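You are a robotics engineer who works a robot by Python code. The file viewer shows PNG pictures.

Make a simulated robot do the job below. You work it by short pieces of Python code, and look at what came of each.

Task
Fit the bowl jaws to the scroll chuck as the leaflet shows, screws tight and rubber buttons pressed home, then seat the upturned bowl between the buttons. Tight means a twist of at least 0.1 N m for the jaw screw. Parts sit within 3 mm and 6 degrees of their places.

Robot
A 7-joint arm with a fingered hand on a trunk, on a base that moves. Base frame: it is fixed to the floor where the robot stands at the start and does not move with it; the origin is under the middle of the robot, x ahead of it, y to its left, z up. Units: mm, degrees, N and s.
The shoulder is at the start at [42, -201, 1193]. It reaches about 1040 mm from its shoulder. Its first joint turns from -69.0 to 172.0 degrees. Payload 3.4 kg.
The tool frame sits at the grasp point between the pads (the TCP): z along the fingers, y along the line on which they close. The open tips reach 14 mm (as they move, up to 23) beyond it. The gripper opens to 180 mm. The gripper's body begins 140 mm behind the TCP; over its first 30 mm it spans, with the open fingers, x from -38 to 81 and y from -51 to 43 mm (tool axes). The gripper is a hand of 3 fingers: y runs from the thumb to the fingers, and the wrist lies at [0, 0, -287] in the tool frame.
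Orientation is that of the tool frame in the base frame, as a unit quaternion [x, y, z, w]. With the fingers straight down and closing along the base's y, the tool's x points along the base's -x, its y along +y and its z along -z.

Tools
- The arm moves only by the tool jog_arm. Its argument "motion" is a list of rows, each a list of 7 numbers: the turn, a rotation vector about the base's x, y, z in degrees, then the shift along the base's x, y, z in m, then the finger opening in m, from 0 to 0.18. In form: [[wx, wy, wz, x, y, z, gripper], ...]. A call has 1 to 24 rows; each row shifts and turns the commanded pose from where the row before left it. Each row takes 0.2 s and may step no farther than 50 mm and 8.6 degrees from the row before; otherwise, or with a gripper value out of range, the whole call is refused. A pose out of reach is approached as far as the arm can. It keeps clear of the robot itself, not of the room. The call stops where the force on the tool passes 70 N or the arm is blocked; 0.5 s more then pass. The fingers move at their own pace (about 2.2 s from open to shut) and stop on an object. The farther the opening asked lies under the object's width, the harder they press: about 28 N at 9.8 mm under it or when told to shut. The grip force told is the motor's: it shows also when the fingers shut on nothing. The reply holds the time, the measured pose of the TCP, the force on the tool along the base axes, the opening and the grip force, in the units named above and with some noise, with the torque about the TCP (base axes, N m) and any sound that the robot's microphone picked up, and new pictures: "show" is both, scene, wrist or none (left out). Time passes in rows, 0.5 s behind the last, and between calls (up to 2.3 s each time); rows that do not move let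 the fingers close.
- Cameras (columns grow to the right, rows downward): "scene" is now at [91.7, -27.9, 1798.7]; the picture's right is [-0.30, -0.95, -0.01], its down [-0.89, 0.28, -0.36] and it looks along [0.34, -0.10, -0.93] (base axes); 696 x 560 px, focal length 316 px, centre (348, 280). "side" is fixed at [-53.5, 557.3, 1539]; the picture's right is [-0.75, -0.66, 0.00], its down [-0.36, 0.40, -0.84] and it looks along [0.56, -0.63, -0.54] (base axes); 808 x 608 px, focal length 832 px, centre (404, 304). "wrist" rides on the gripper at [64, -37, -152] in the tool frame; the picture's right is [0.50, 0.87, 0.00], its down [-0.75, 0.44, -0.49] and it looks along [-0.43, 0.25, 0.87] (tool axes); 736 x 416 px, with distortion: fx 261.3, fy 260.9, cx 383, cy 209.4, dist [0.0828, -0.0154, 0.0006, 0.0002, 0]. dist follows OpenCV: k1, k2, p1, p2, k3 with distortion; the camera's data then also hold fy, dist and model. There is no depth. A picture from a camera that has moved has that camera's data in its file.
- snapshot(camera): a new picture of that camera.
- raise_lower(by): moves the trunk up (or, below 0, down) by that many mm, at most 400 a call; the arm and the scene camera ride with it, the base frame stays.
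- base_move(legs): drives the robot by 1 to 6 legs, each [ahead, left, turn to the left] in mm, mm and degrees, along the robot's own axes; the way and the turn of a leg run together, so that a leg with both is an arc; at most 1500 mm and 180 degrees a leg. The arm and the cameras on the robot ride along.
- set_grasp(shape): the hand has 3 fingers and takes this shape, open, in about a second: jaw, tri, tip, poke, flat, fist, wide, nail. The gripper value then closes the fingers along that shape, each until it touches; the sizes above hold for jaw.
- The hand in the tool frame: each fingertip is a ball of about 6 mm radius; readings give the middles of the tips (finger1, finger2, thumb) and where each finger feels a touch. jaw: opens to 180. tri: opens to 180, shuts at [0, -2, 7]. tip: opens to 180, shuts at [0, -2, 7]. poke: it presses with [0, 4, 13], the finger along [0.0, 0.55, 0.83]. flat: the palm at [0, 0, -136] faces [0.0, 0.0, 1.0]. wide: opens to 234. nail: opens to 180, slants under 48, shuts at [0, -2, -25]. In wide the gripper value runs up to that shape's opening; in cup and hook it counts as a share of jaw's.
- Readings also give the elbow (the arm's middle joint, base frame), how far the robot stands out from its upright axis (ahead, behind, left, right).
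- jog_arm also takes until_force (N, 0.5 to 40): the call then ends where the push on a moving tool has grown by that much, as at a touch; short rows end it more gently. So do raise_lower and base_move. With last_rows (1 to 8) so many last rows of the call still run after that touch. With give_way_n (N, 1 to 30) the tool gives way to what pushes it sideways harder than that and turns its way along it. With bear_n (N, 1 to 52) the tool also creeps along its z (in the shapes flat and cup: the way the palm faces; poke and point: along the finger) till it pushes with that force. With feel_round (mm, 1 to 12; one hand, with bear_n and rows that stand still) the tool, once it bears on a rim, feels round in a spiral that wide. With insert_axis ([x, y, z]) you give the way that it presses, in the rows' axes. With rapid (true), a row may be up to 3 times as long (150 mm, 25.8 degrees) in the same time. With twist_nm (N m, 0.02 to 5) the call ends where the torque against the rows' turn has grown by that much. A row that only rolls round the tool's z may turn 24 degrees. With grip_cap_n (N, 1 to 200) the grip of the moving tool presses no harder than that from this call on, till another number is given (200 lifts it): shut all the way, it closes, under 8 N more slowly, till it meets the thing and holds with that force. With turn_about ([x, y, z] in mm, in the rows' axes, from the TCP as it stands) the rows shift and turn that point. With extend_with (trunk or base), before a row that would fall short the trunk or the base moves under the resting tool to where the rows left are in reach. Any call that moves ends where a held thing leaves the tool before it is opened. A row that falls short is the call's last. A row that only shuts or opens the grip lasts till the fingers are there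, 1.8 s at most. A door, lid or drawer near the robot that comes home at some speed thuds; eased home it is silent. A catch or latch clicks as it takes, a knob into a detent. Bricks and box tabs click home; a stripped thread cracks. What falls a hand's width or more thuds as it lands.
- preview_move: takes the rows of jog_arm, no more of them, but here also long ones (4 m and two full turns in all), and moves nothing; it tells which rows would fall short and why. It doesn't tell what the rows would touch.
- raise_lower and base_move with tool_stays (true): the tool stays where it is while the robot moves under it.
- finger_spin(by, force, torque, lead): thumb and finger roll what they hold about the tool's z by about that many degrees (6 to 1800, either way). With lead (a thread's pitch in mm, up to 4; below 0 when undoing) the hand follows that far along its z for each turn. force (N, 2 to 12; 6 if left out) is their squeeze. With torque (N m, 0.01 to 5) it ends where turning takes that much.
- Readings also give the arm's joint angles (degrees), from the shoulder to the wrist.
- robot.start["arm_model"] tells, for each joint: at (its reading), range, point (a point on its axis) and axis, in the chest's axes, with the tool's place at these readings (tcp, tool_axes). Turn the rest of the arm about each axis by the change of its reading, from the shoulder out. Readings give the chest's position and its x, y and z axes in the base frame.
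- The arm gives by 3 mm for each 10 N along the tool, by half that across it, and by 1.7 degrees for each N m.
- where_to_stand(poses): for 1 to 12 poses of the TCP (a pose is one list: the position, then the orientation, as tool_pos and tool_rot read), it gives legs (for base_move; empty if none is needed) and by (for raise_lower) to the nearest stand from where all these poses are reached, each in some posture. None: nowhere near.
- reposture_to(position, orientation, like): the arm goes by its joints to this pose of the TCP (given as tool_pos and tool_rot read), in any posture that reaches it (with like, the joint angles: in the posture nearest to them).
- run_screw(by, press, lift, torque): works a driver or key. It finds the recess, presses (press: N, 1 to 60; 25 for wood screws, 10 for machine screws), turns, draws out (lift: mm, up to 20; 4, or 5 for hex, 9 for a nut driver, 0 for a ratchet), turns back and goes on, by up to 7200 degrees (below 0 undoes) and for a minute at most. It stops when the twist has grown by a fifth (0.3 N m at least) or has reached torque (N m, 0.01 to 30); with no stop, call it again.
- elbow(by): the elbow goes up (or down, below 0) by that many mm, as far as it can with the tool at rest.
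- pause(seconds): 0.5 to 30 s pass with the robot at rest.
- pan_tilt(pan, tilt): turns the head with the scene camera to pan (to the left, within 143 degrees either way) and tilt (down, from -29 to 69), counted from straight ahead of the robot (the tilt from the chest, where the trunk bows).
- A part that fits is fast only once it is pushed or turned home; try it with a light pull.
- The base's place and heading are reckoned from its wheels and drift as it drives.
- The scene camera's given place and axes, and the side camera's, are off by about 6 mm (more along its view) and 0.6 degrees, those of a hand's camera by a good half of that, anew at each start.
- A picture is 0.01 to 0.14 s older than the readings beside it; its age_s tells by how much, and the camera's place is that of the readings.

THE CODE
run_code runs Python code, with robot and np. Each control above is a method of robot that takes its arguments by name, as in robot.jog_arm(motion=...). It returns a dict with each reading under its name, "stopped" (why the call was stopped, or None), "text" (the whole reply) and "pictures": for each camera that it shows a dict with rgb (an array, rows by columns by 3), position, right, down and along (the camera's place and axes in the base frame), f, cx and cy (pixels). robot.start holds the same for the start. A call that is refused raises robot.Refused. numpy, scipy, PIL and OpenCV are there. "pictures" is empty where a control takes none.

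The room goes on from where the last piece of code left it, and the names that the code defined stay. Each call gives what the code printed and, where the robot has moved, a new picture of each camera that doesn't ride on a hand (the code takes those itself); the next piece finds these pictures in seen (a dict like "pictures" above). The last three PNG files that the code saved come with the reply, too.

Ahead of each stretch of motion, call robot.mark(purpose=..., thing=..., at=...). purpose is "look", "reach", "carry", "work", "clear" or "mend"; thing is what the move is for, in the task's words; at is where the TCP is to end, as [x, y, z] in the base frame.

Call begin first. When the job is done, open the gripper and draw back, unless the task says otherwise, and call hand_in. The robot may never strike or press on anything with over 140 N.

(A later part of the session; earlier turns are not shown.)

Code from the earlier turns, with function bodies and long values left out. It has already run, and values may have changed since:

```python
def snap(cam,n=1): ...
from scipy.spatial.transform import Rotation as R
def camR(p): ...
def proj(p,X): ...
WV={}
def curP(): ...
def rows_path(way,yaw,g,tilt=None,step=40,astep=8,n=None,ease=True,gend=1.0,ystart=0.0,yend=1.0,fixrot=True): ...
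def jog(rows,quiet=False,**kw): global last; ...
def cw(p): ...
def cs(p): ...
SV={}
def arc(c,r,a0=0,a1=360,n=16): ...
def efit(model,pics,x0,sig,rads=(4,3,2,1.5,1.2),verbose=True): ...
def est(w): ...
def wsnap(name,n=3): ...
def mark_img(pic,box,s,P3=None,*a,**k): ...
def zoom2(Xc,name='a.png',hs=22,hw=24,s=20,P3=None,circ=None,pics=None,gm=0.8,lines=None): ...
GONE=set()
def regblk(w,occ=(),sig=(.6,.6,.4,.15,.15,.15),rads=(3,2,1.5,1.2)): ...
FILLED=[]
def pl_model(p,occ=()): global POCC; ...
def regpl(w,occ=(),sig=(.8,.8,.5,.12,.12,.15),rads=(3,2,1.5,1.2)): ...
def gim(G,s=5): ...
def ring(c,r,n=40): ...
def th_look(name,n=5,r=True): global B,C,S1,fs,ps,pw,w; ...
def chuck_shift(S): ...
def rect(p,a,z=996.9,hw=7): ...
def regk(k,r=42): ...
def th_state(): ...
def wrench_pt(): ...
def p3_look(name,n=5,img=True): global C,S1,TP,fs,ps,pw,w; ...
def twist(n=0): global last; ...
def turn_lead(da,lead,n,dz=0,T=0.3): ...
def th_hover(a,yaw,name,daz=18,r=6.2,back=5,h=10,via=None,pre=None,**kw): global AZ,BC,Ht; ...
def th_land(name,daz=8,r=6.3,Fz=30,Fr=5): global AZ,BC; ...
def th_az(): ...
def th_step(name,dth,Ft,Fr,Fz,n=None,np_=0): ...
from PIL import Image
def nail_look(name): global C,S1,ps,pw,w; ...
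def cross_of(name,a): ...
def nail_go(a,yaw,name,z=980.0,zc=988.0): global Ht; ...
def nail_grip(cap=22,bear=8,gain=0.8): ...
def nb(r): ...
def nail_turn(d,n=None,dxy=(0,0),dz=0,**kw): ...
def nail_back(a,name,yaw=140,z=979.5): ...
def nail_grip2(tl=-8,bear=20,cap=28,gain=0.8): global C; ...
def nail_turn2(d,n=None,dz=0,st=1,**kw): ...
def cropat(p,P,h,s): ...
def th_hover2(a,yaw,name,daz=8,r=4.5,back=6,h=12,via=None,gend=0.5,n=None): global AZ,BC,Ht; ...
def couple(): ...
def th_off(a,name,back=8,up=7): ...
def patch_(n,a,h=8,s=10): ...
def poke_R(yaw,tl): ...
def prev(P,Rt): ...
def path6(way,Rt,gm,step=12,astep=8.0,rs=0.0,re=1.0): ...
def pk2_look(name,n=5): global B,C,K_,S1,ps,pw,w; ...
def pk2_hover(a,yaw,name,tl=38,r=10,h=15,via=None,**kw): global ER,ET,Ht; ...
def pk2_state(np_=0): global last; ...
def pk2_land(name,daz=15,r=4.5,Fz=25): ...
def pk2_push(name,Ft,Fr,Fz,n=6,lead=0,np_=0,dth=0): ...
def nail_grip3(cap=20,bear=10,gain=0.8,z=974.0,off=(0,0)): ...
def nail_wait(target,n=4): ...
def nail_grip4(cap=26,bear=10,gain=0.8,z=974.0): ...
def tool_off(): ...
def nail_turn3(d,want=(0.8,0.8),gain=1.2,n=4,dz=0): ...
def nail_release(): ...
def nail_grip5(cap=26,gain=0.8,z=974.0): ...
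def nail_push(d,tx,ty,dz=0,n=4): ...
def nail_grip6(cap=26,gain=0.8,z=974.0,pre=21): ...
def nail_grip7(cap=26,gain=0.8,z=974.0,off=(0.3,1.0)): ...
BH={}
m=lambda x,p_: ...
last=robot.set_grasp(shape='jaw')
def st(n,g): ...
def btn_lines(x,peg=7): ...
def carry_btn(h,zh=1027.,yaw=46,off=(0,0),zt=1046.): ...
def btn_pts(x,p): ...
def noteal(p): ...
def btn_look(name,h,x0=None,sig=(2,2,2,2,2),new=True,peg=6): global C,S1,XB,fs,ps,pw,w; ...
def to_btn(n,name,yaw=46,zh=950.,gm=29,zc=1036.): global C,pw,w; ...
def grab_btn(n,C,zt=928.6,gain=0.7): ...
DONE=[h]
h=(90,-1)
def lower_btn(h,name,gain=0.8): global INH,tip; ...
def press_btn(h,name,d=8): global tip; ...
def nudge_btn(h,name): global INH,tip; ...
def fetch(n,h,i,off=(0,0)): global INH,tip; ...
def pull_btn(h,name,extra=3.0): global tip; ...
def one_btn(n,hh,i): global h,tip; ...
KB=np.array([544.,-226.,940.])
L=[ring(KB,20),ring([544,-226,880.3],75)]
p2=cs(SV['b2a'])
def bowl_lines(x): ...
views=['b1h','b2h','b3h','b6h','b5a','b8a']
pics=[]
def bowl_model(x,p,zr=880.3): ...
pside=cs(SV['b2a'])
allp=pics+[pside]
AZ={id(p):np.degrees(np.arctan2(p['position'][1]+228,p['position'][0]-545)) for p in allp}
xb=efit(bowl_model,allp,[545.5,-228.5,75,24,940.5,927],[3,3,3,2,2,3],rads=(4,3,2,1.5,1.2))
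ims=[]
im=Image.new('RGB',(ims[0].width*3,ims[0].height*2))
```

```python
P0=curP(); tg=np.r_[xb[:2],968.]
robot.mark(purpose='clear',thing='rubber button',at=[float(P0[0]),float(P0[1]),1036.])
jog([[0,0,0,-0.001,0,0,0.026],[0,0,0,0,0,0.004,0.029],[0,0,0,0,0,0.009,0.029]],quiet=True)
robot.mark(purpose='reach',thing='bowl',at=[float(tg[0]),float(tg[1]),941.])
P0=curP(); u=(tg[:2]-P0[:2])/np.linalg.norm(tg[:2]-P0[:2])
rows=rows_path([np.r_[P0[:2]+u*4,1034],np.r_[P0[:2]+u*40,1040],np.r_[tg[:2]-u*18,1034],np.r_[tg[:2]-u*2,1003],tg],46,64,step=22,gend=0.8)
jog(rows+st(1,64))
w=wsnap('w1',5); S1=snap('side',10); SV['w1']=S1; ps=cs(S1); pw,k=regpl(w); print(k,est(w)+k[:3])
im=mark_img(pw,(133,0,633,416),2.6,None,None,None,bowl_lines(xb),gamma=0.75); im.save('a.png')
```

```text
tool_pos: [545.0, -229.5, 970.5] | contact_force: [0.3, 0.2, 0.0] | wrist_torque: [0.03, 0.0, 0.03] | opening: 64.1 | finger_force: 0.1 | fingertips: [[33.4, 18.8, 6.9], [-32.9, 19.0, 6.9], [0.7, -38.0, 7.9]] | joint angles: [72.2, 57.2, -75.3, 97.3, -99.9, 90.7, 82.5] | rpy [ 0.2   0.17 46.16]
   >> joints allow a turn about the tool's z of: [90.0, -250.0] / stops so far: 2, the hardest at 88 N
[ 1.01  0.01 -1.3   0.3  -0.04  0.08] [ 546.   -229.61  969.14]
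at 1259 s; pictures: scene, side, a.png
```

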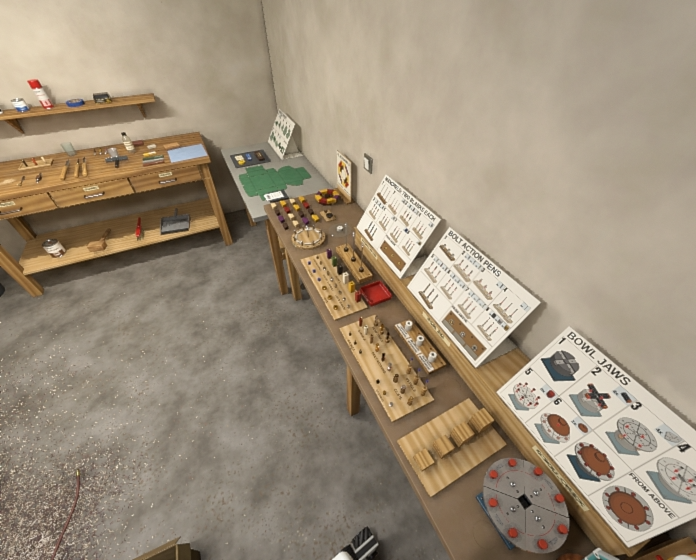

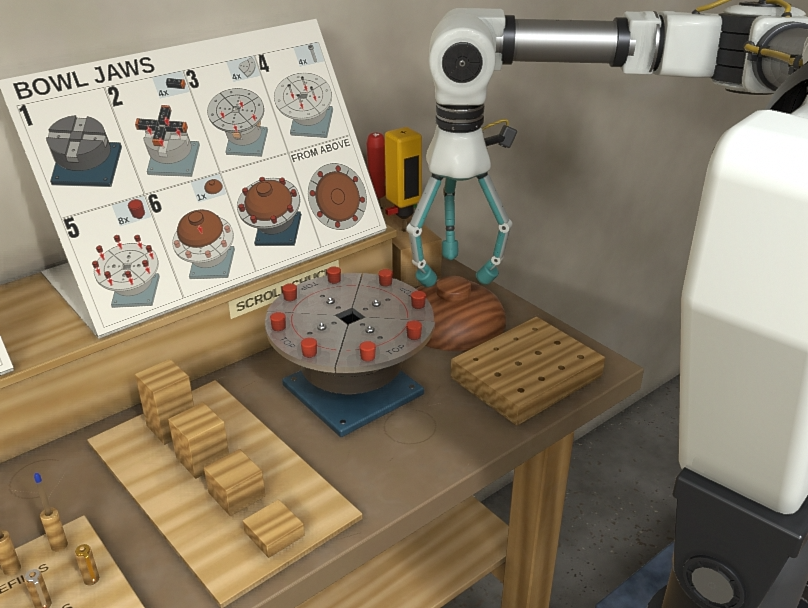

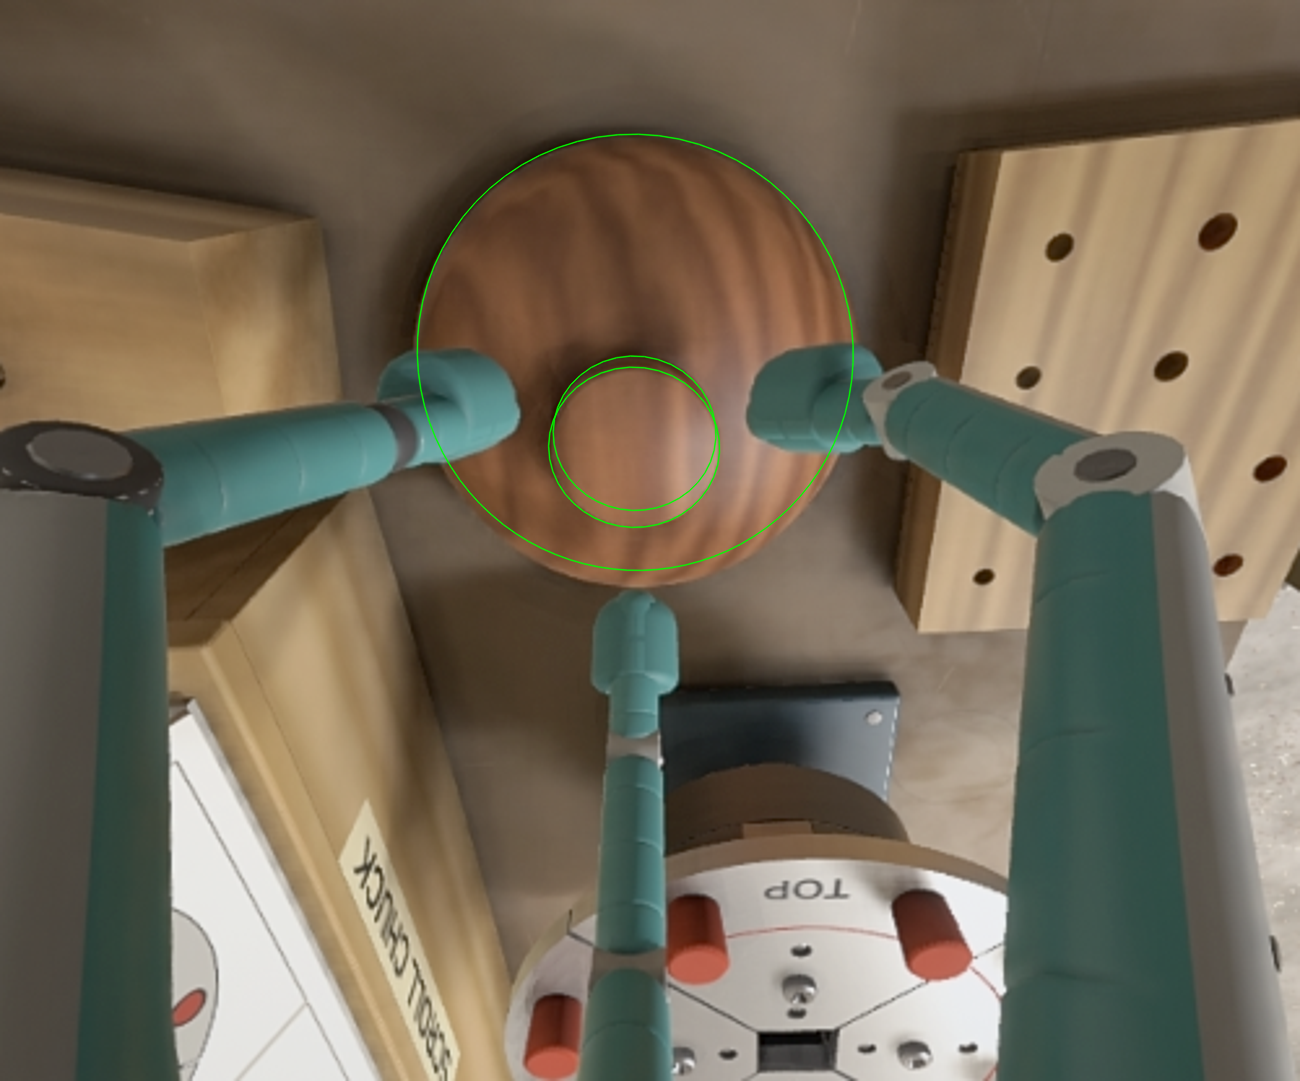

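```python
C=est(w)+k[:3]; d=np.r_[xb[:2],941.0]-C; d[:2]*=0.6
fr=[(.5,.15),(.35,.22),(.15,.22),(0,.19),(0,.14),(0,.08)]
jog([[0,0,0,float(d[0]*a/1000),float(d[1]*a/1000),float(d[2]*b/1000),(64-i)/1000] for i,(a,b) in enumerate(fr)],until_force=3,grip_cap_n=14)
if not last['stopped']: jog(st(3,0))
w=wsnap('w2',5); S1=snap('side',10); SV['w2']=S1; ps=cs(S1); pw,k=regpl(w); C=est(w)+k[:3]; print(k,C)
fs=zoom2(np.r_[xb[:2],915.],hs=62,hw=110,s=5,lines=bowl_lines(xb))
```

```text
tool_pos: [545.5, -228.9, 940.8] | contact_force: [0.1, 0.9, 0.0] | wrist_torque: [0.0, 0.02, -0.02] | opening: 59.2 | finger_force: 0.1 | fingertips: [[30.9, 18.5, 6.3], [-29.6, 17.5, 7.7], [-0.7, -36.1, 6.9]] | joint angles: [69.8, 56.9, -76.1, 96.5, -101.6, 87.9, 82.3] | rpy [ 0.2   0.17 46.16]
   >> joints allow a turn about the tool's z of: [90.0, -250.0] / stops so far: 2, the hardest at 88 N
tool_pos: [545.6, -229.0, 940.6] | contact_force: [0.7, 0.4, 0.2] | wrist_torque: [-0.01, 0.02, 0.01] | opening: 43.7 | finger_force: 14.2 | fingertips: [[23.4, 14.4, 6.6], [-24.1, 14.3, 7.8], [0.2, -25.9, 6.7]] | joint angles: [69.8, 56.9, -76.1, 96.5, -101.6, 87.9, 82.3] | rpy [ 0.2   0.17 46.16]
   >> mean force: [0.2, -0.21, -0.14] / touch: [[20.0, 12.0, 7.1], [-21.1, 12.8, 7.2], [-0.1, -22.5, 7.3]] / joints allow a turn about the tool's z of: [90.0, -250.0] / stops so far: 2, the hardest at 88 N
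[ 0.42 -0.22 -0.14 -0.01 -0.05 -0.04] [ 545.82 -229.12  940.66]
at 1263 s; pictures: scene, side, a.png
```

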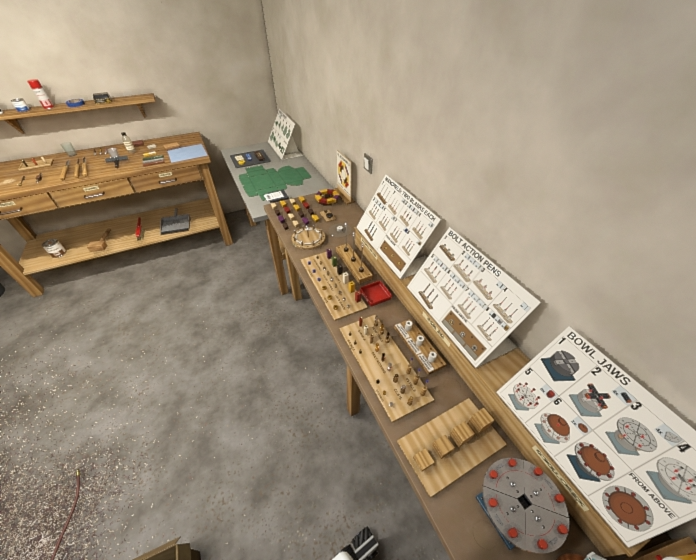

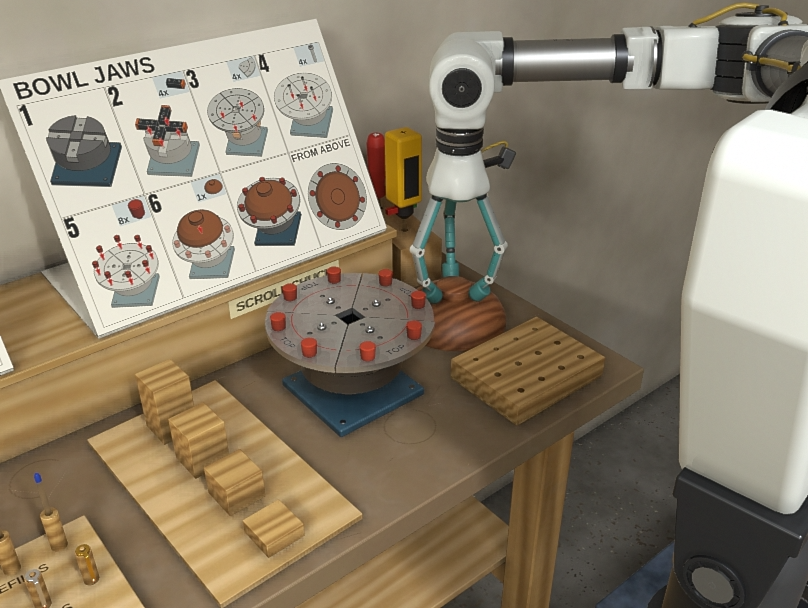

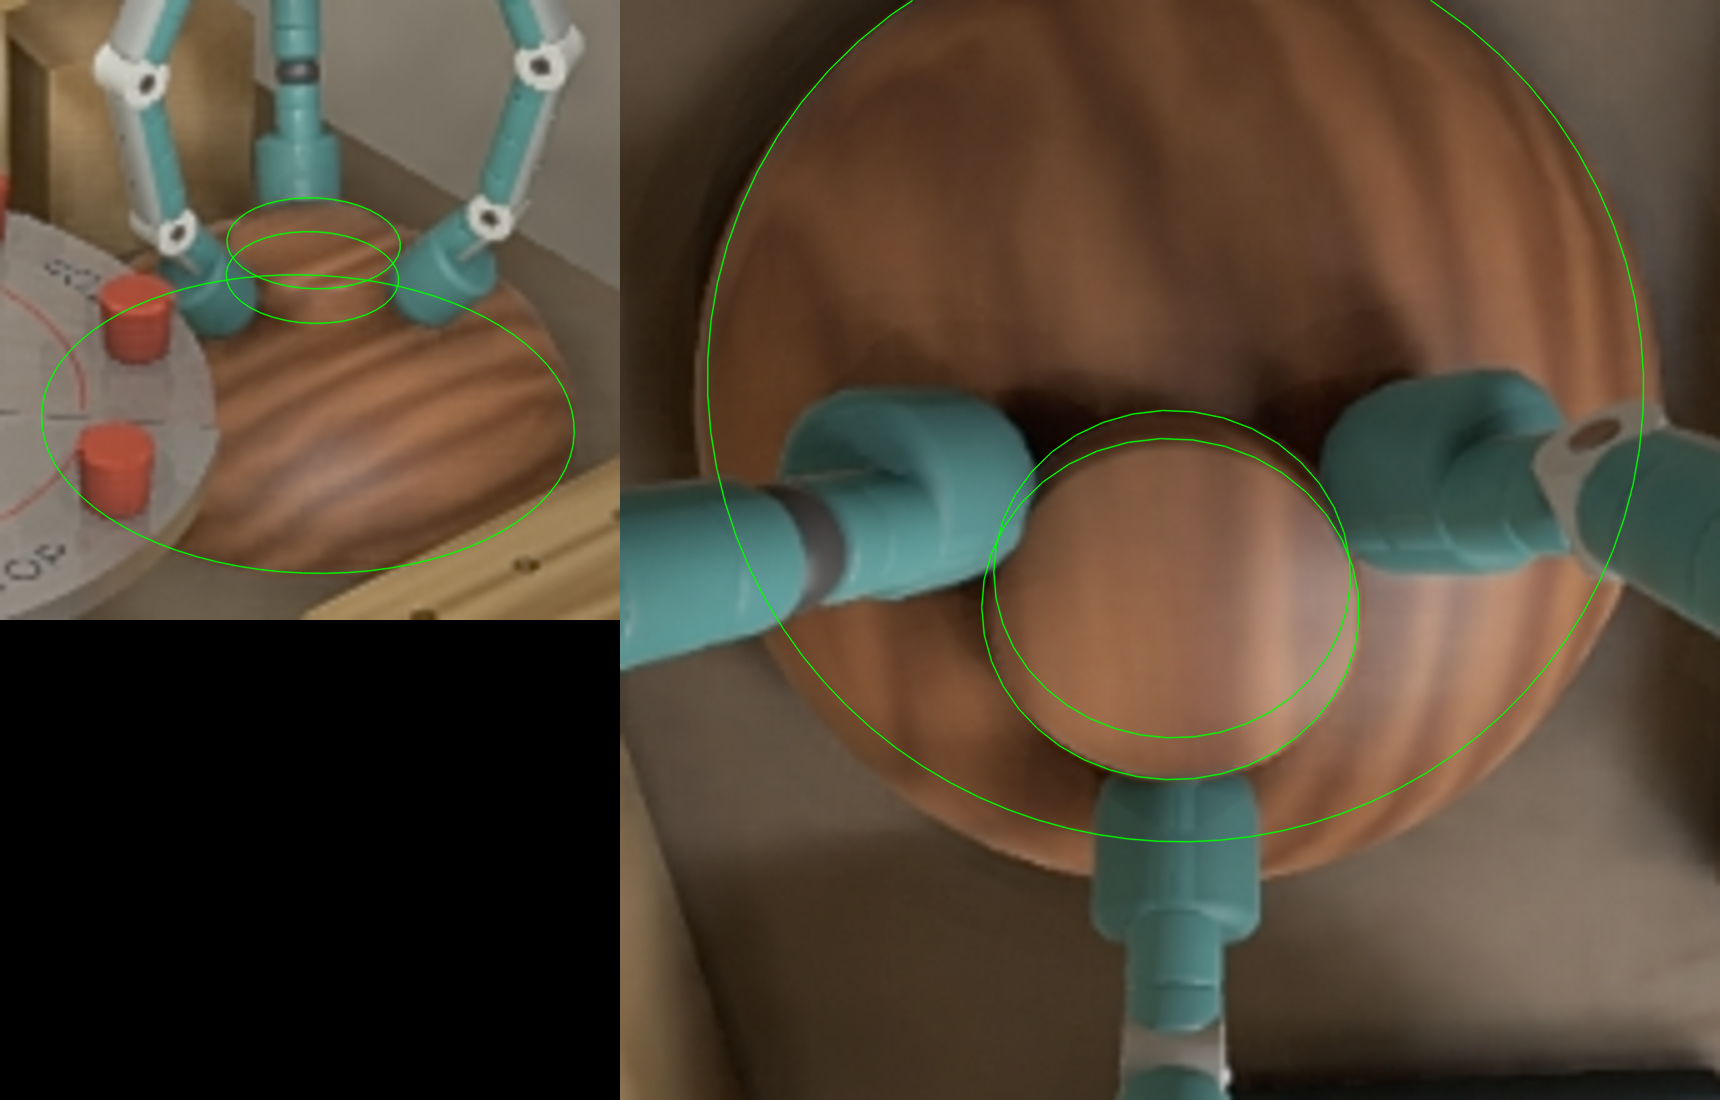

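```python
RC=np.mean([BH[k_] for k_ in BH],0); print(RC)
robot.mark(purpose='carry',thing='bowl',at=[float(RC[0]),float(RC[1]),1054.])
jog([[0,0,0,0,0,d_/1000,0] for d_ in (2,4,6,6)])
T=last['touch']; ok=T is not None and all(t is not None and t[2]<9.5 for t in T) and 41<last['opening']<47 and last['finger_force']>9
print(ok)
if ok:
    P0=curP(); tg=np.r_[RC[:2],1077.]; u=(tg[:2]-P0[:2])/np.linalg.norm(tg[:2]-P0[:2])
    rows=rows_path([np.r_[P0[:2]+[-3,0],1040],np.r_[P0[:2]+[-5,4],1075],np.r_[P0[:2]+[-6,22],1090],np.r_[P0[:2]+[-7,60],1094],np.r_[tg[:2]-u*25,1092],np.r_[tg[:2]-u*4,1085],tg],46,0,step=22)
    print(len(rows)); jog(rows+st(2,0))
    w=wsnap('w3',5); S1=snap('side',10); SV['w3']=S1; ps=cs(S1); pw=cw(w); C=est(w)
    xh=np.r_[C[:2],75.8,24,C[2]-2,C[2]-13.3]
    Lh=[ring(np.r_[C[:2],C[2]-2],24),ring(np.r_[C[:2],C[2]-60.3],75.8,80)]+[ring(BH[k_]+[0,0,16],8.53) for k_ in BH]
    fs=zoom2(np.r_[C[:2],1020.],hs=95,hw=150,s=4,lines=Lh)
```

```text
[540.56 -20.41 993.59]
tool_pos: [545.8, -229.8, 959.1] | contact_force: [-1.2, -0.4, -1.3] | wrist_torque: [0.0, -0.02, -0.02] | opening: 43.8 | finger_force: 14.5 | fingertips: [[23.1, 13.9, 6.5], [-24.1, 14.3, 7.8], [0.7, -26.3, 6.4]] | joint angles: [71.1, 57.1, -75.9, 96.8, -100.7, 89.2, 82.4] | rpy [ 0.2   0.17 46.16]
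   >> touch: [[19.9, 12.1, 7.6], [-21.4, 12.8, 7.1], [0.0, -23.5, 6.7]] / joints allow a turn about the tool's z of: [90.0, -250.0] / stops so far: 2, the hardest at 88 N
True
17
tool_pos: [538.4, -19.5, 1076.2] | contact_force: [0.0, -0.8, -0.7] | wrist_torque: [-0.02, -0.02, -0.01] | opening: 43.7 | finger_force: 13.4 | fingertips: [[23.5, 14.1, 7.3], [-23.3, 14.7, 6.3], [0.7, -26.3, 6.4]] | joint angles: [85.2, 32.0, -76.8, 96.0, -94.0, 100.6, 106.9] | rpy [-0.18 -0.42 46.16]
   >> mean force: [0.01, 0.21, -1.19] / touch: [[20.0, 13.8, 6.9], [-20.8, 12.4, 7.1], [0.1, -22.5, 5.6]] / joints allow a turn about the tool's z of: [60.0, -270.0] / stops so far: 2, the hardest at 88 N
at 1268 s; pictures: scene, side, a.png
```

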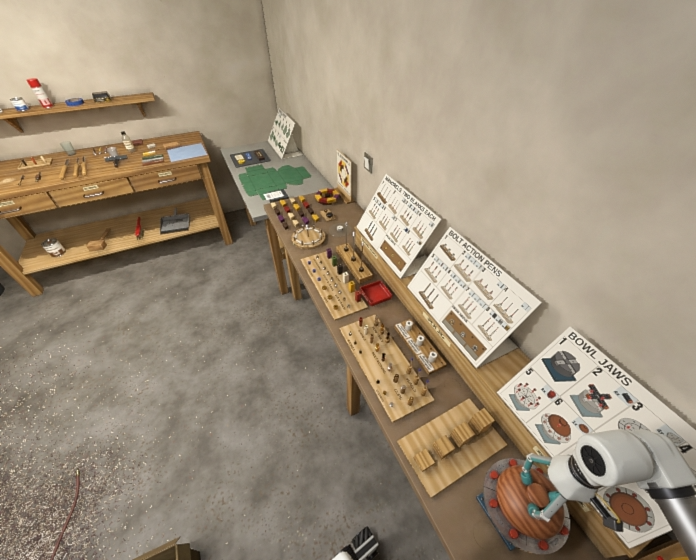

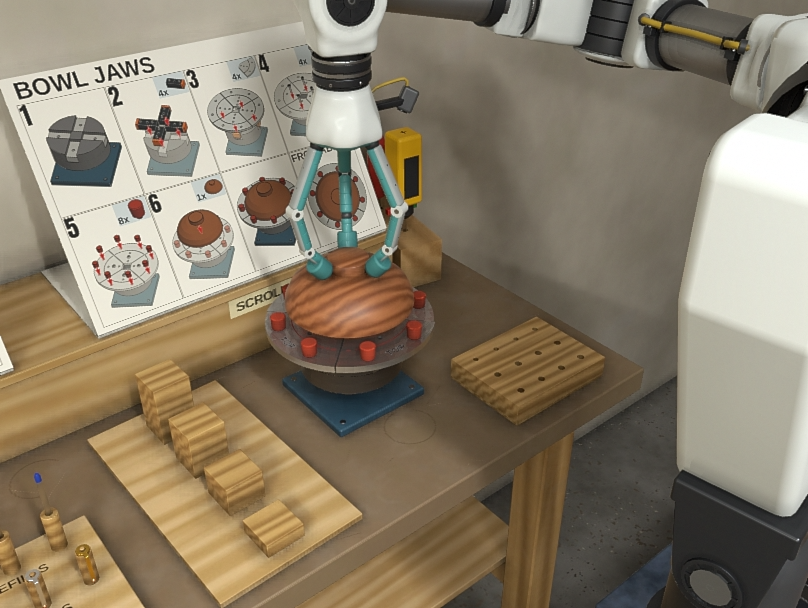

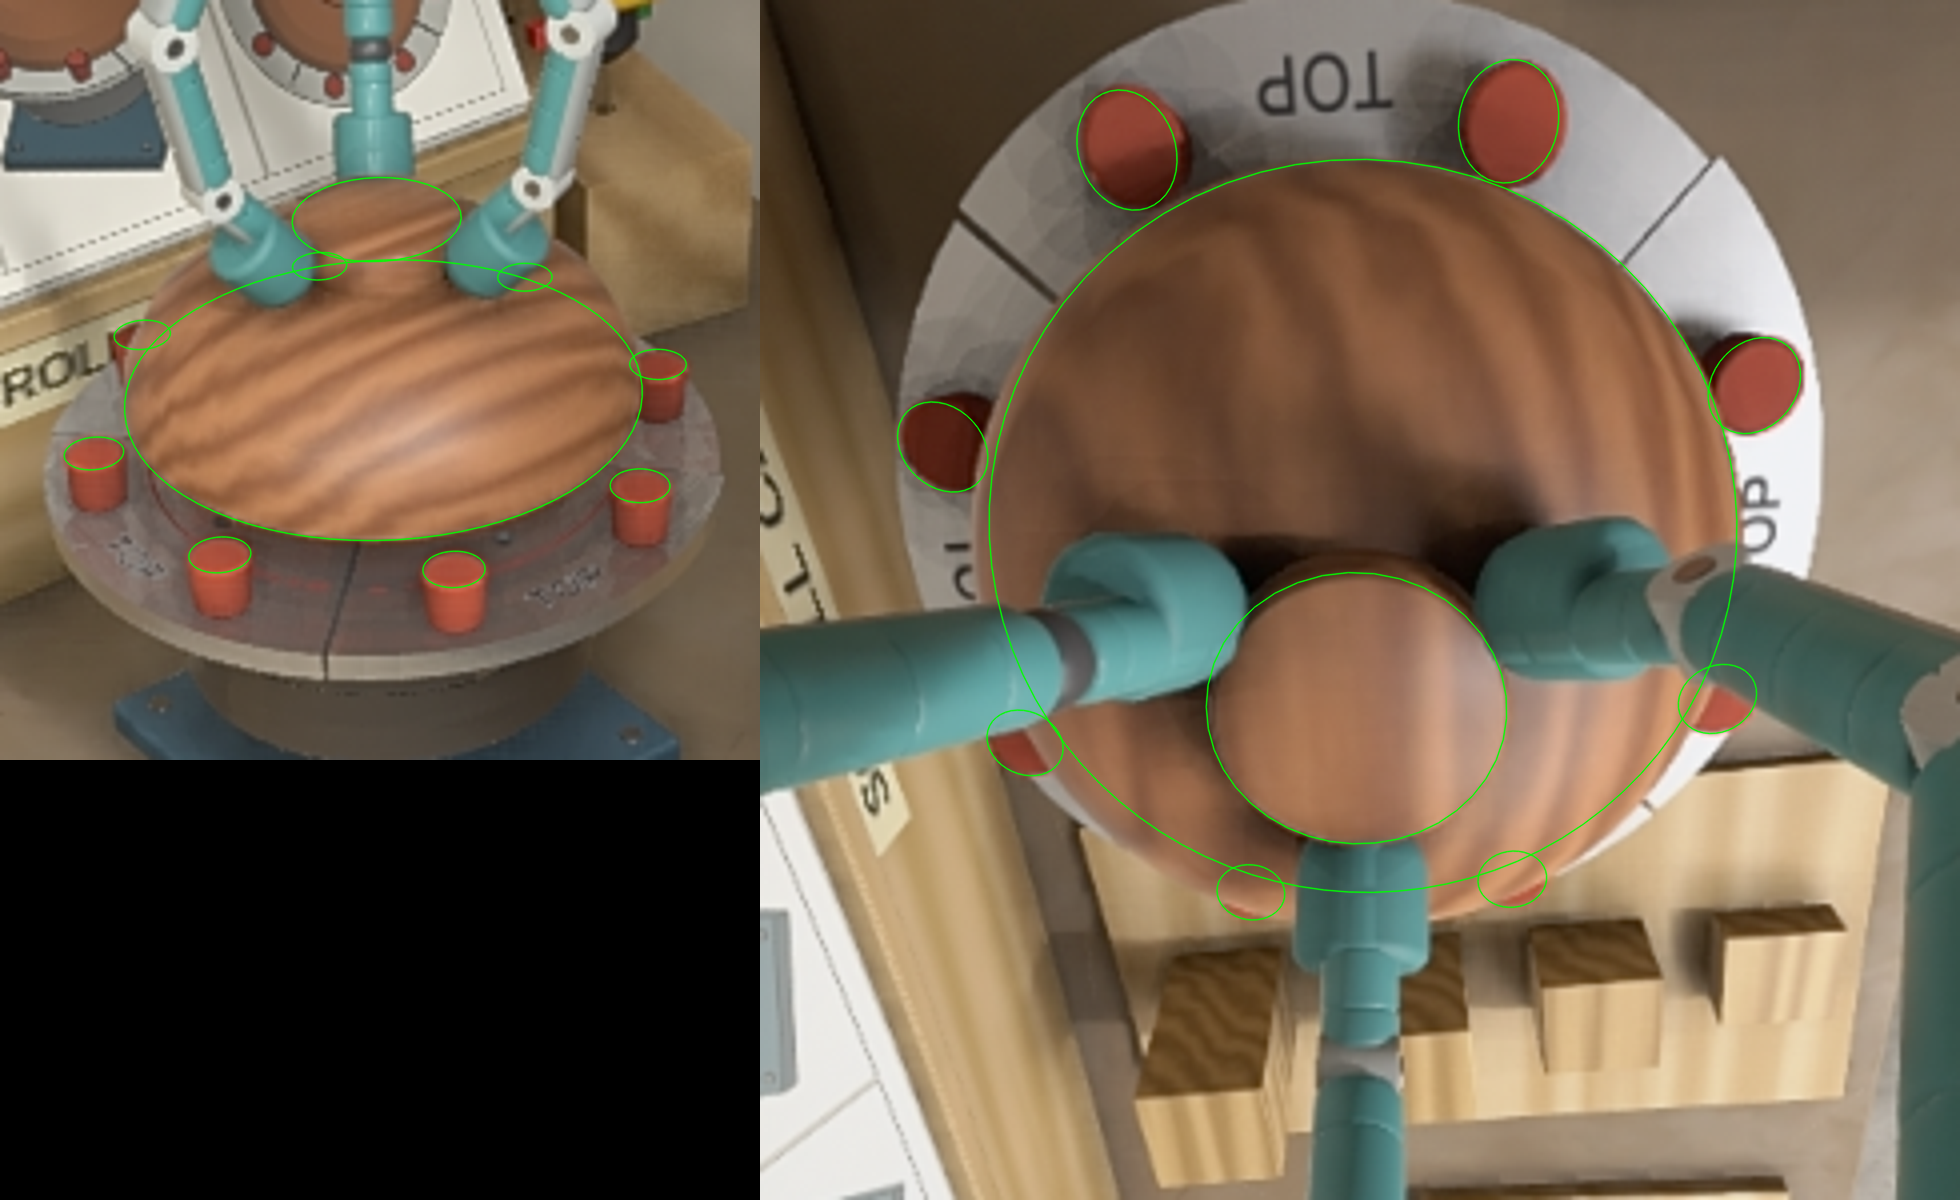

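```python
def in_bowl(P_,p,c,Rb=78,Hb=49.5):
    """is the sight line to P_ cut by the bowl (half ellipsoid on rim centre c)"""
    o=(np.array(p['position'])-c)/[Rb,Rb,Hb]; d=(P_-p['position'])/[Rb,Rb,Hb]
    a=(d*d).sum(1); b=2*d@o; cc=o@o-1; disc=b*b-4*a*cc; t=(-b-np.sqrt(np.maximum(disc,0)))/(2*a)
    return (disc>0)&(t<1)&(o[2]+t*d[:,2]>-0.05)
def ring_pts(p,crim):
    E=[arc(BH[k_]+[0,0,15.4],8.53,0,360,24) for k_ in BH]
    P1=np.vstack([e[0] for e in E]); T1=np.vstack([e[1] for e in E])
    # leave out the camera-side part of each top edge (it lies against the button's own side)
    cen=np.repeat(np.array([BH[k_] for k_ in BH]),24,0); dc=p['position']-cen; el=np.degrees(np.arctan2(dc[:,2],np.hypot(dc[:,0],dc[:,1])))
    v1=(((P1-cen)[:,:2]*dc[:,:2]).sum(1)<0)|(el>84)
    P2,T2,v2=pl_model(p)
    P_=np.vstack([P1,P2]);T_=np.vstack([T1,T2]); v=np.r_[v1,v2]&~in_bowl(P_,p,crim)
    return P_,T_,v
def regring(w,crim,sig=(1.2,1.2,1,.2,.2,.2)):
    p=cw(w); P_,T_,v=ring_pts(p,crim); c0=np.array(p['position'])
    m=lambda x,p_:(R.from_rotvec(x[3:],degrees=True).apply(P_-c0)+c0+x[:3],T_,v)
    k=efit(m,[p],np.zeros(6),sig,rads=(3,2,1.5,1.2))
    q=dict(p); q['position']=c0-k[:3]; M=camR(p)@R.from_rotvec(k[3:],degrees=True).as_matrix(); q['right'],q['down'],q['along']=M
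    return q,-k
def held_model(x,p):
    """x: rim centre, tilt x,y, rim radius"""
    Rb=R.from_rotvec([x[3],x[4],0],degrees=True); wr=p.get('dist') is not None; az=256 if wr else 136
    E=[arc([0,0,0.7],x[5],az-(50 if wr else 70),az+(50 if wr else 70),50),arc([0,0,58.0],24.07,az+80,az+280,24)]
    P_=Rb.apply(np.vstack([e[0] for e in E]))+x[:3]; T_=Rb.apply(np.vstack([e[1] for e in E]))
    return P_,T_,np.ones(len(P_),bool)
def bowl_look(name,new=True,x0=None,sig=(2,2,1.5,1,1,0.6)):
    global w,S1,ps,pw,C,XW
    if new: w=wsnap(name,5); S1=snap('side',10); SV[name]=S1
    ps=cs(S1); C=est(w); pw,k=regring(w,C-[0,0,60.3]); C=C+k[:3]
    XW=efit(held_model,[pw,ps],np.r_[C-[0,0,60.3],0,0,75.8] if x0 is None else x0,sig,rads=(3,2,1.5,1.2))
    print('view',k,'TCP',C,'\nrim centre - ring centre',(XW[:3]-RC).round(2),'tilt',XW[3:5].round(2),'R',XW[5].round(2),'rim-TCP',(XW[:3]-C).round(2))
    Rb=R.from_rotvec([XW[3],XW[4],0],degrees=True)
    Lh=[Rb.apply(ring([0,0,58.2],24))+XW[:3],Rb.apply(ring([0,0,0.3],XW[5],80))+XW[:3]]+[ring(BH[k_]+[0,0,15.7],8.53) for k_ in BH]
    zoom2(np.r_[RC[:2],1015.],hs=95,hw=150,s=4,lines=Lh)
bowl_look('w3',new=False)
```

```text
fit [-1.33  1.42  0.69 -0.29 -0.09 -0.29] sd [0.47 0.41 0.15 0.1  0.11 0.04] n [209] med 0.252
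fit [ 540.05  -20.48 1015.76   -0.3    -0.8    75.81] sd [0.08 0.16 0.15 0.22 0.13 0.15] n [69, 61] med 0.17600000000000002
view [ 1.33 -1.42 -0.69  0.29  0.09  0.29] TCP [ 540.1   -21.27 1075.97] 
rim centre - ring centre [-0.51 -0.06 22.17] tilt [-0.3 -0.8] R 75.81 rim-TCP [ -0.05   0.8  -60.21]
at 1268 s; pictures: a.png
```

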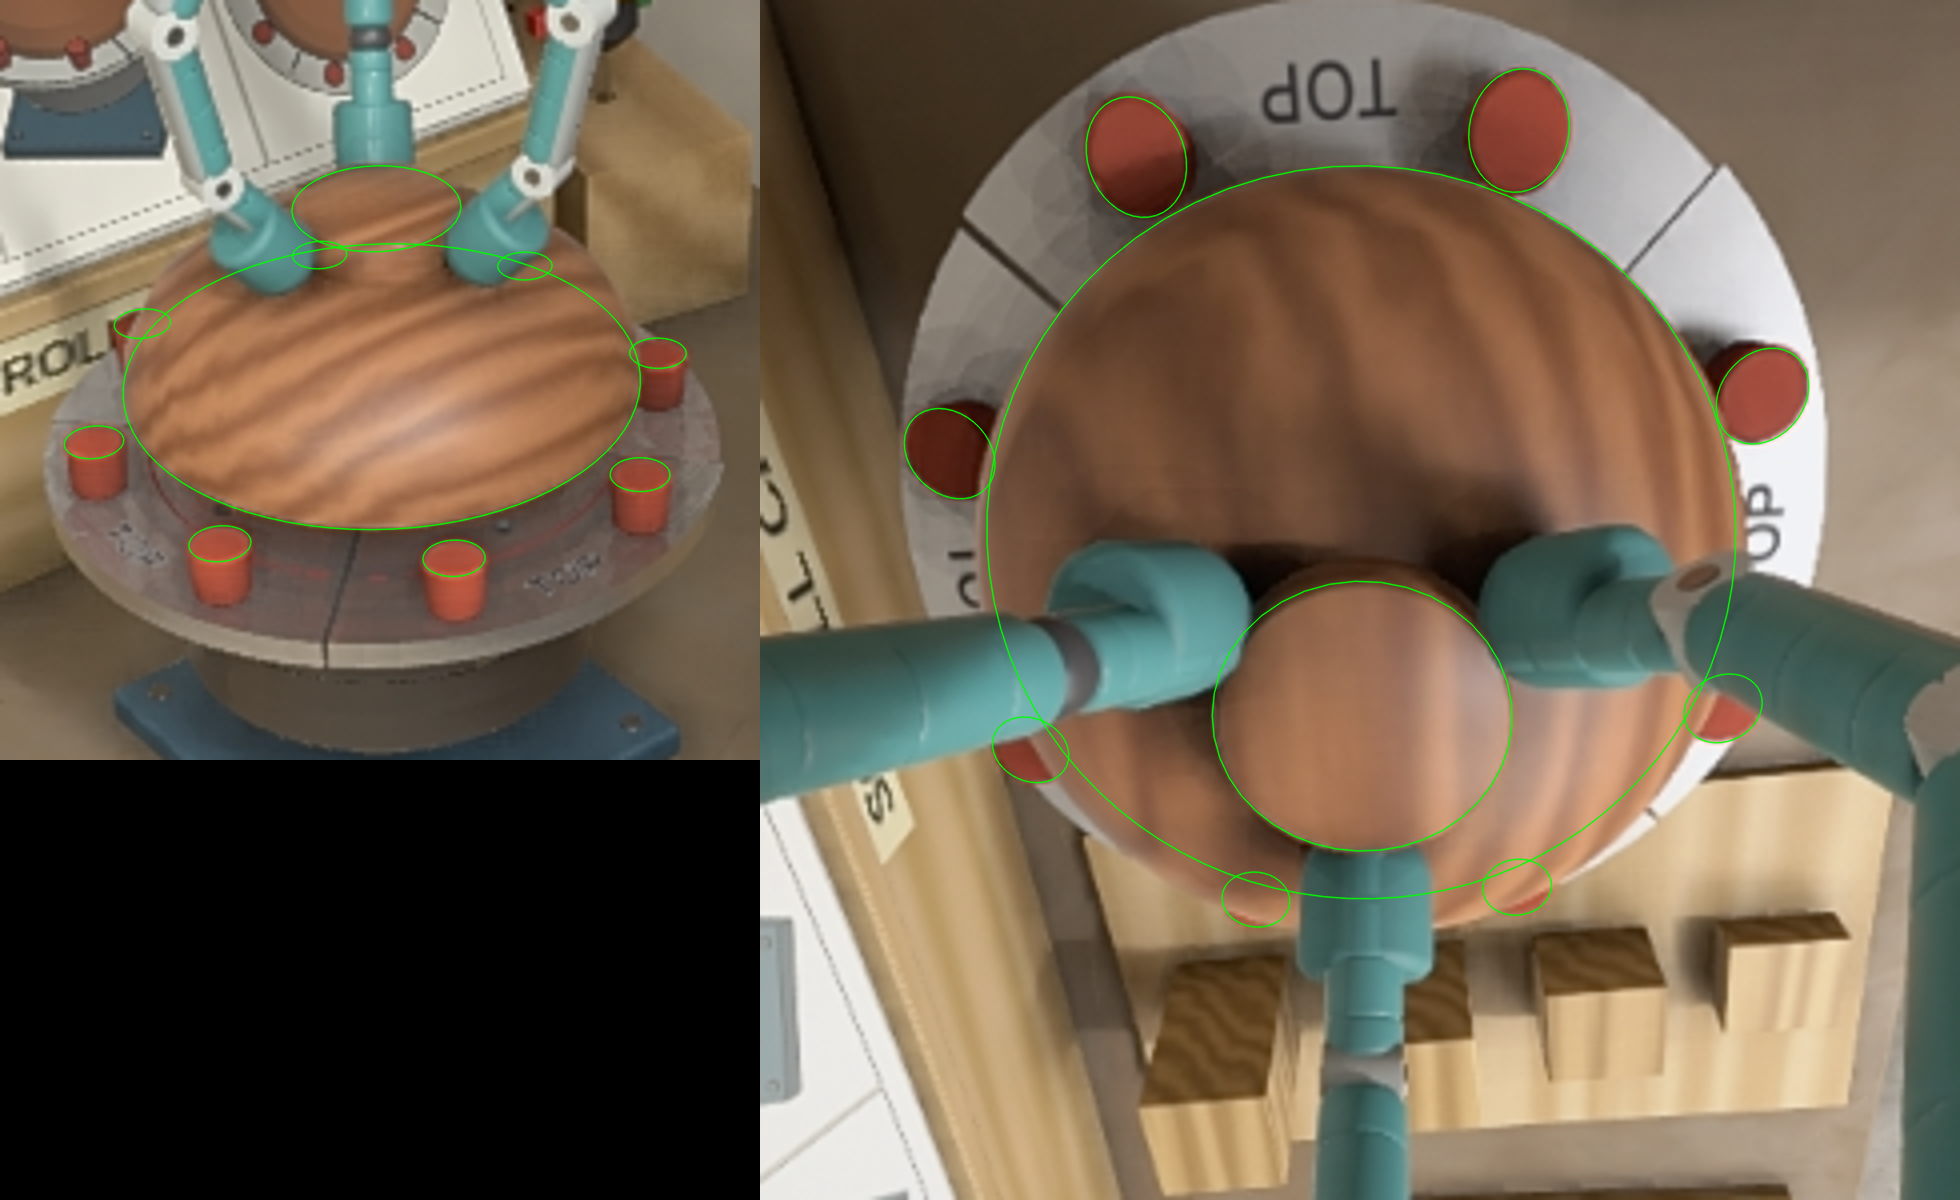

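```python
jog([[0,0,0,0,0,-d_/1000,0] for d_ in (2.5,2.5,2.5,3,3,3,3,2.5,2,1.5)],until_force=5)
bowl_look('w4')
```

```text
tool_pos: [540.1, -20.8, 1053.2] | contact_force: [0.0, 0.0, 1.4] | wrist_torque: [0.01, 0.04, -0.02] | opening: 43.7 | finger_force: 14.1 | fingertips: [[23.2, 15.0, 7.4], [-23.8, 14.4, 6.1], [0.7, -26.3, 6.4]] | joint angles: [83.3, 32.2, -77.8, 95.9, -95.7, 98.7, 106.4] | rpy [-0.07 -0.47 46.16]
   >> touch: [[20.5, 13.0, 6.7], [-21.1, 13.3, 7.3], [-0.1, -22.6, 6.2]] / joints allow a turn about the tool's z of: [70.0, -270.0] / stops so far: 2, the hardest at 88 N
fit [-1.46  1.01  0.61 -0.32 -0.15 -0.11] sd [0.33 0.26 0.12 0.07 0.08 0.03] n [256] med 0.23199999999999998
fit [540.85 -20.17 992.62   0.05   0.6   75.72] sd [0.1  0.19 0.14 0.29 0.16 0.18] n [67, 61] med 0.264
view [ 1.46 -1.01 -0.61  0.32  0.15  0.11] TCP [ 541.81  -21.78 1052.65] 
rim centre - ring centre [ 0.28  0.24 -0.98] tilt [0.05 0.6 ] R 75.72 rim-TCP [ -0.96   1.61 -60.03]
at 1271 s; pictures: scene, side, a.png
```

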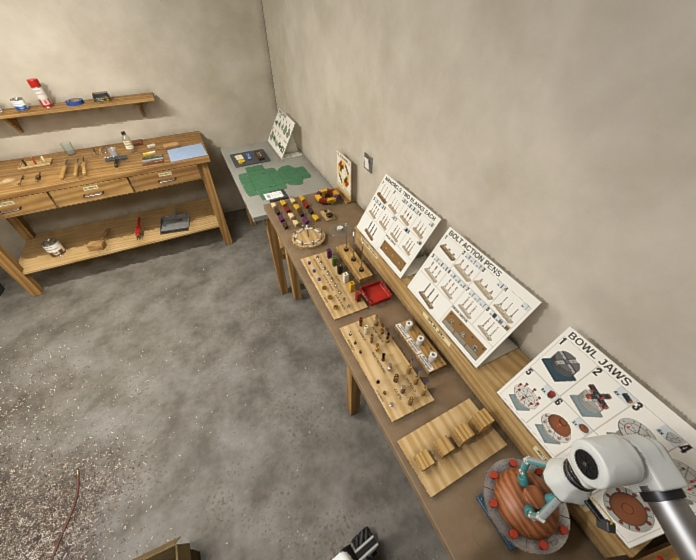

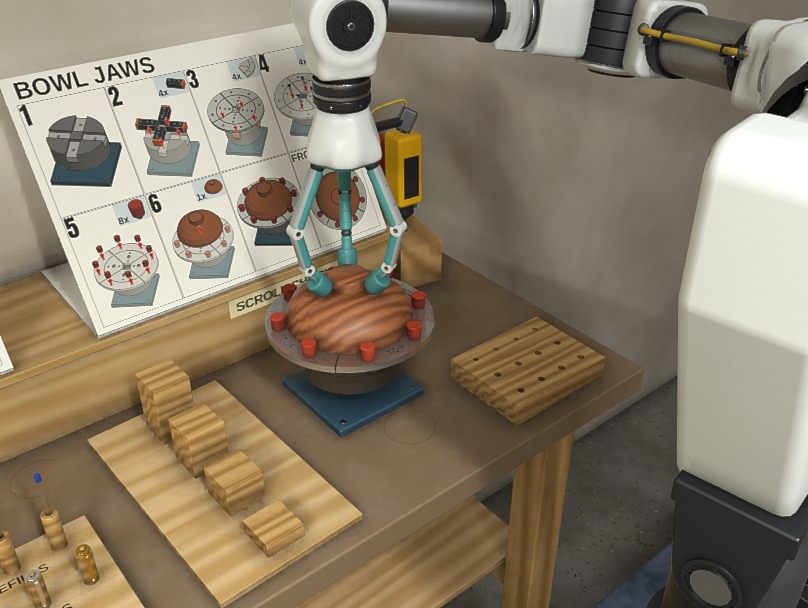

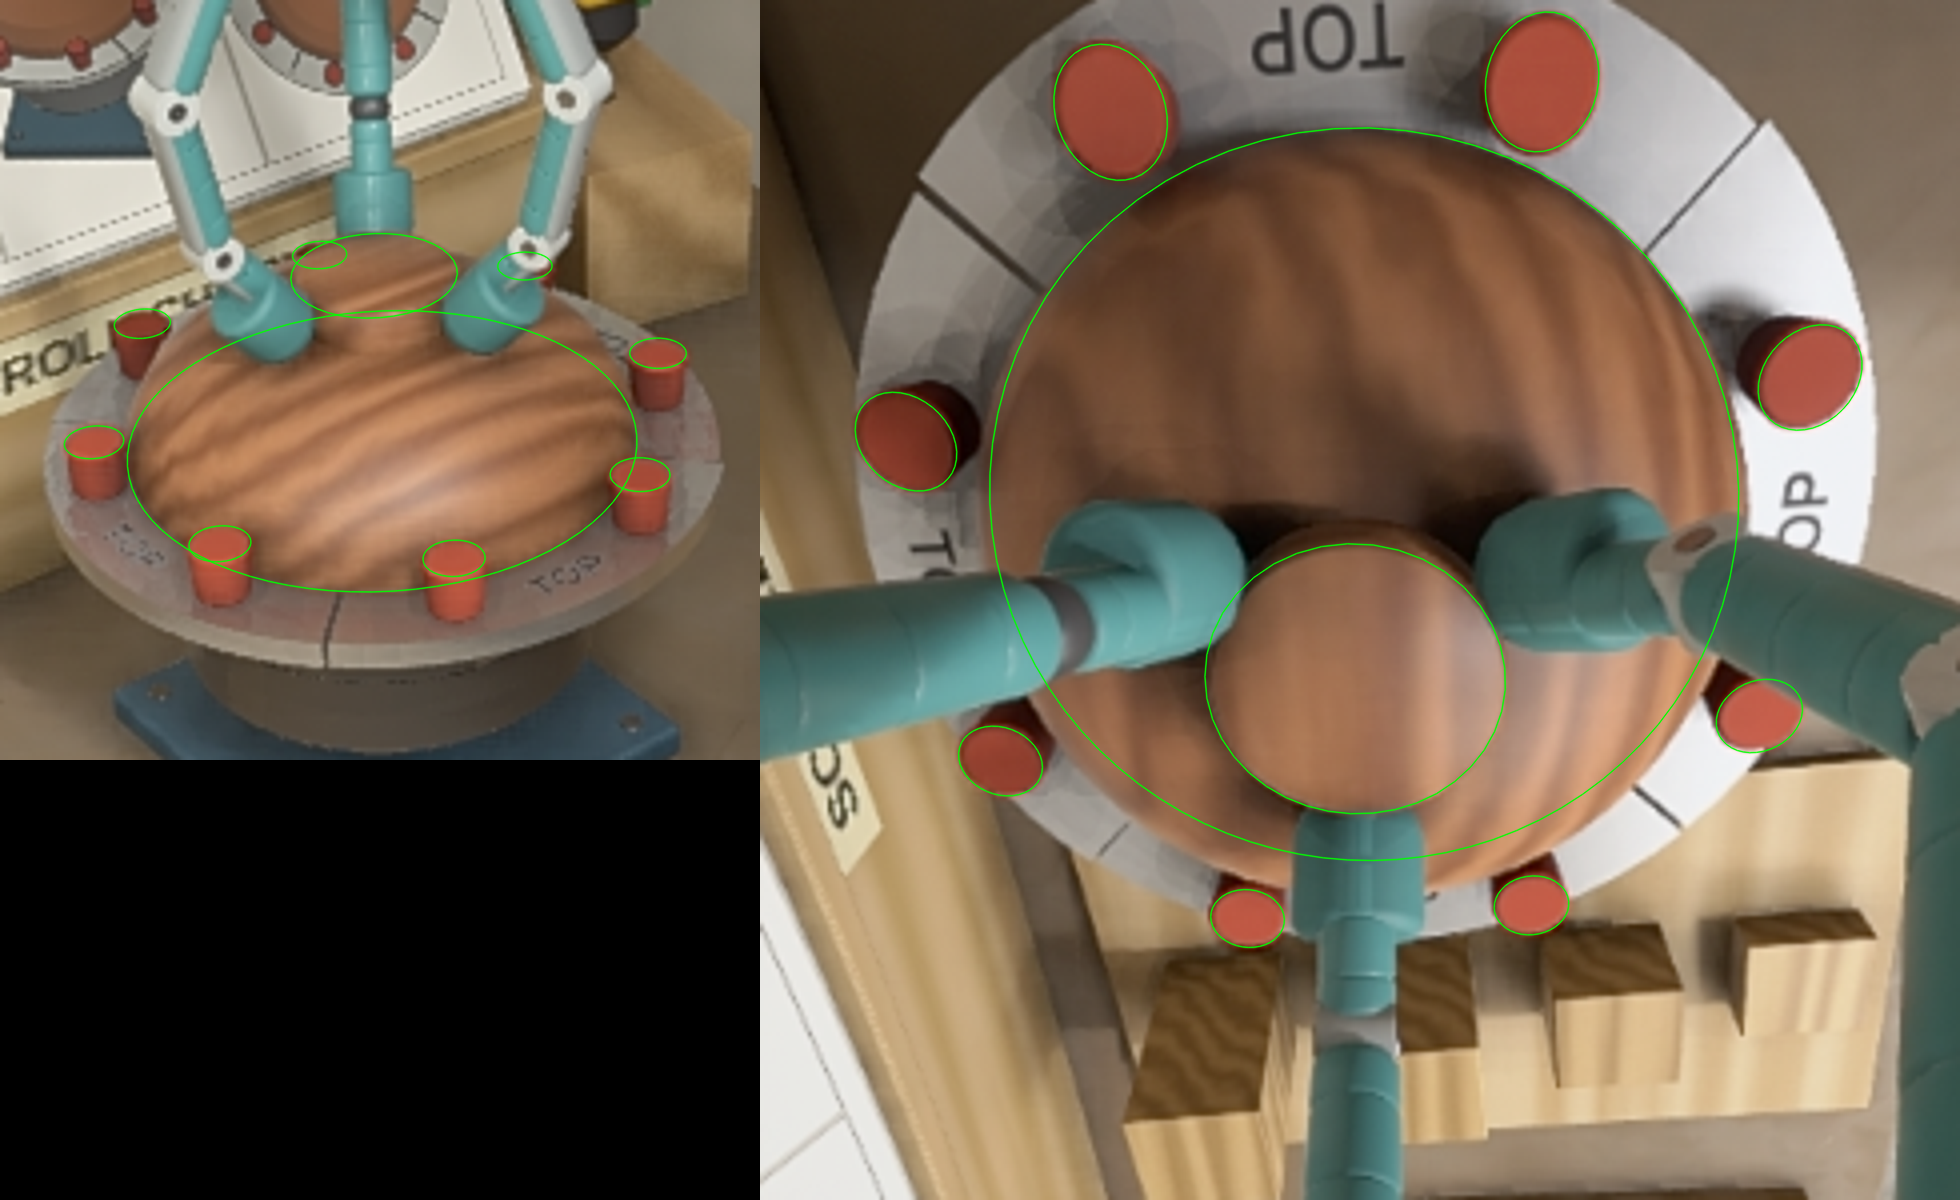

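```python
robot.mark(purpose='work',thing='bowl: seat it between the buttons',at=[float(RC[0]),float(RC[1]),1051.])
jog([[0,0,0,0,0,-0.0025,0]]*3+st(2,0))
bowl_look('w5')
```

```text
tool_pos: [540.2, -20.0, 1052.1] | contact_force: [0.7, -2.5, 14.0] | wrist_torque: [0.09, 0.01, 0.0] | opening: 44.9 | finger_force: 14.1 | fingertips: [[23.6, 14.3, 6.8], [-23.8, 14.4, 6.1], [0.3, -27.1, 5.6]] | joint angles: [83.1, 31.9, -77.8, 95.4, -95.8, 98.7, 106.2] | rpy [-0.09 -0.21 46.16]
   >> mean force: [0.07, -1.92, 13.71] / touch: [[20.7, 13.5, 6.2], [-20.3, 13.4, 7.8], [0.2, -23.0, 5.7]] / joints allow a turn about the tool's z of: [60.0, -270.0] / stops so far: 2, the hardest at 88 N
fit [-0.81  0.79  0.21 -0.19 -0.1  -0.21] sd [0.31 0.25 0.12 0.07 0.07 0.03] n [257] med 0.20800000000000002
fit [540.77 -20.18 992.6    0.08   0.68  75.69] sd [0.1  0.19 0.14 0.3  0.15 0.18] n [66, 60] med 0.264
view [ 0.81 -0.79 -0.21  0.19  0.1   0.21] TCP [ 541.39  -20.87 1051.79] 
rim centre - ring centre [ 0.2   0.23 -1.  ] tilt [0.08 0.68] R 75.69 rim-TCP [ -0.63   0.68 -59.19]
at 1272 s; pictures: scene, side, a.png
```

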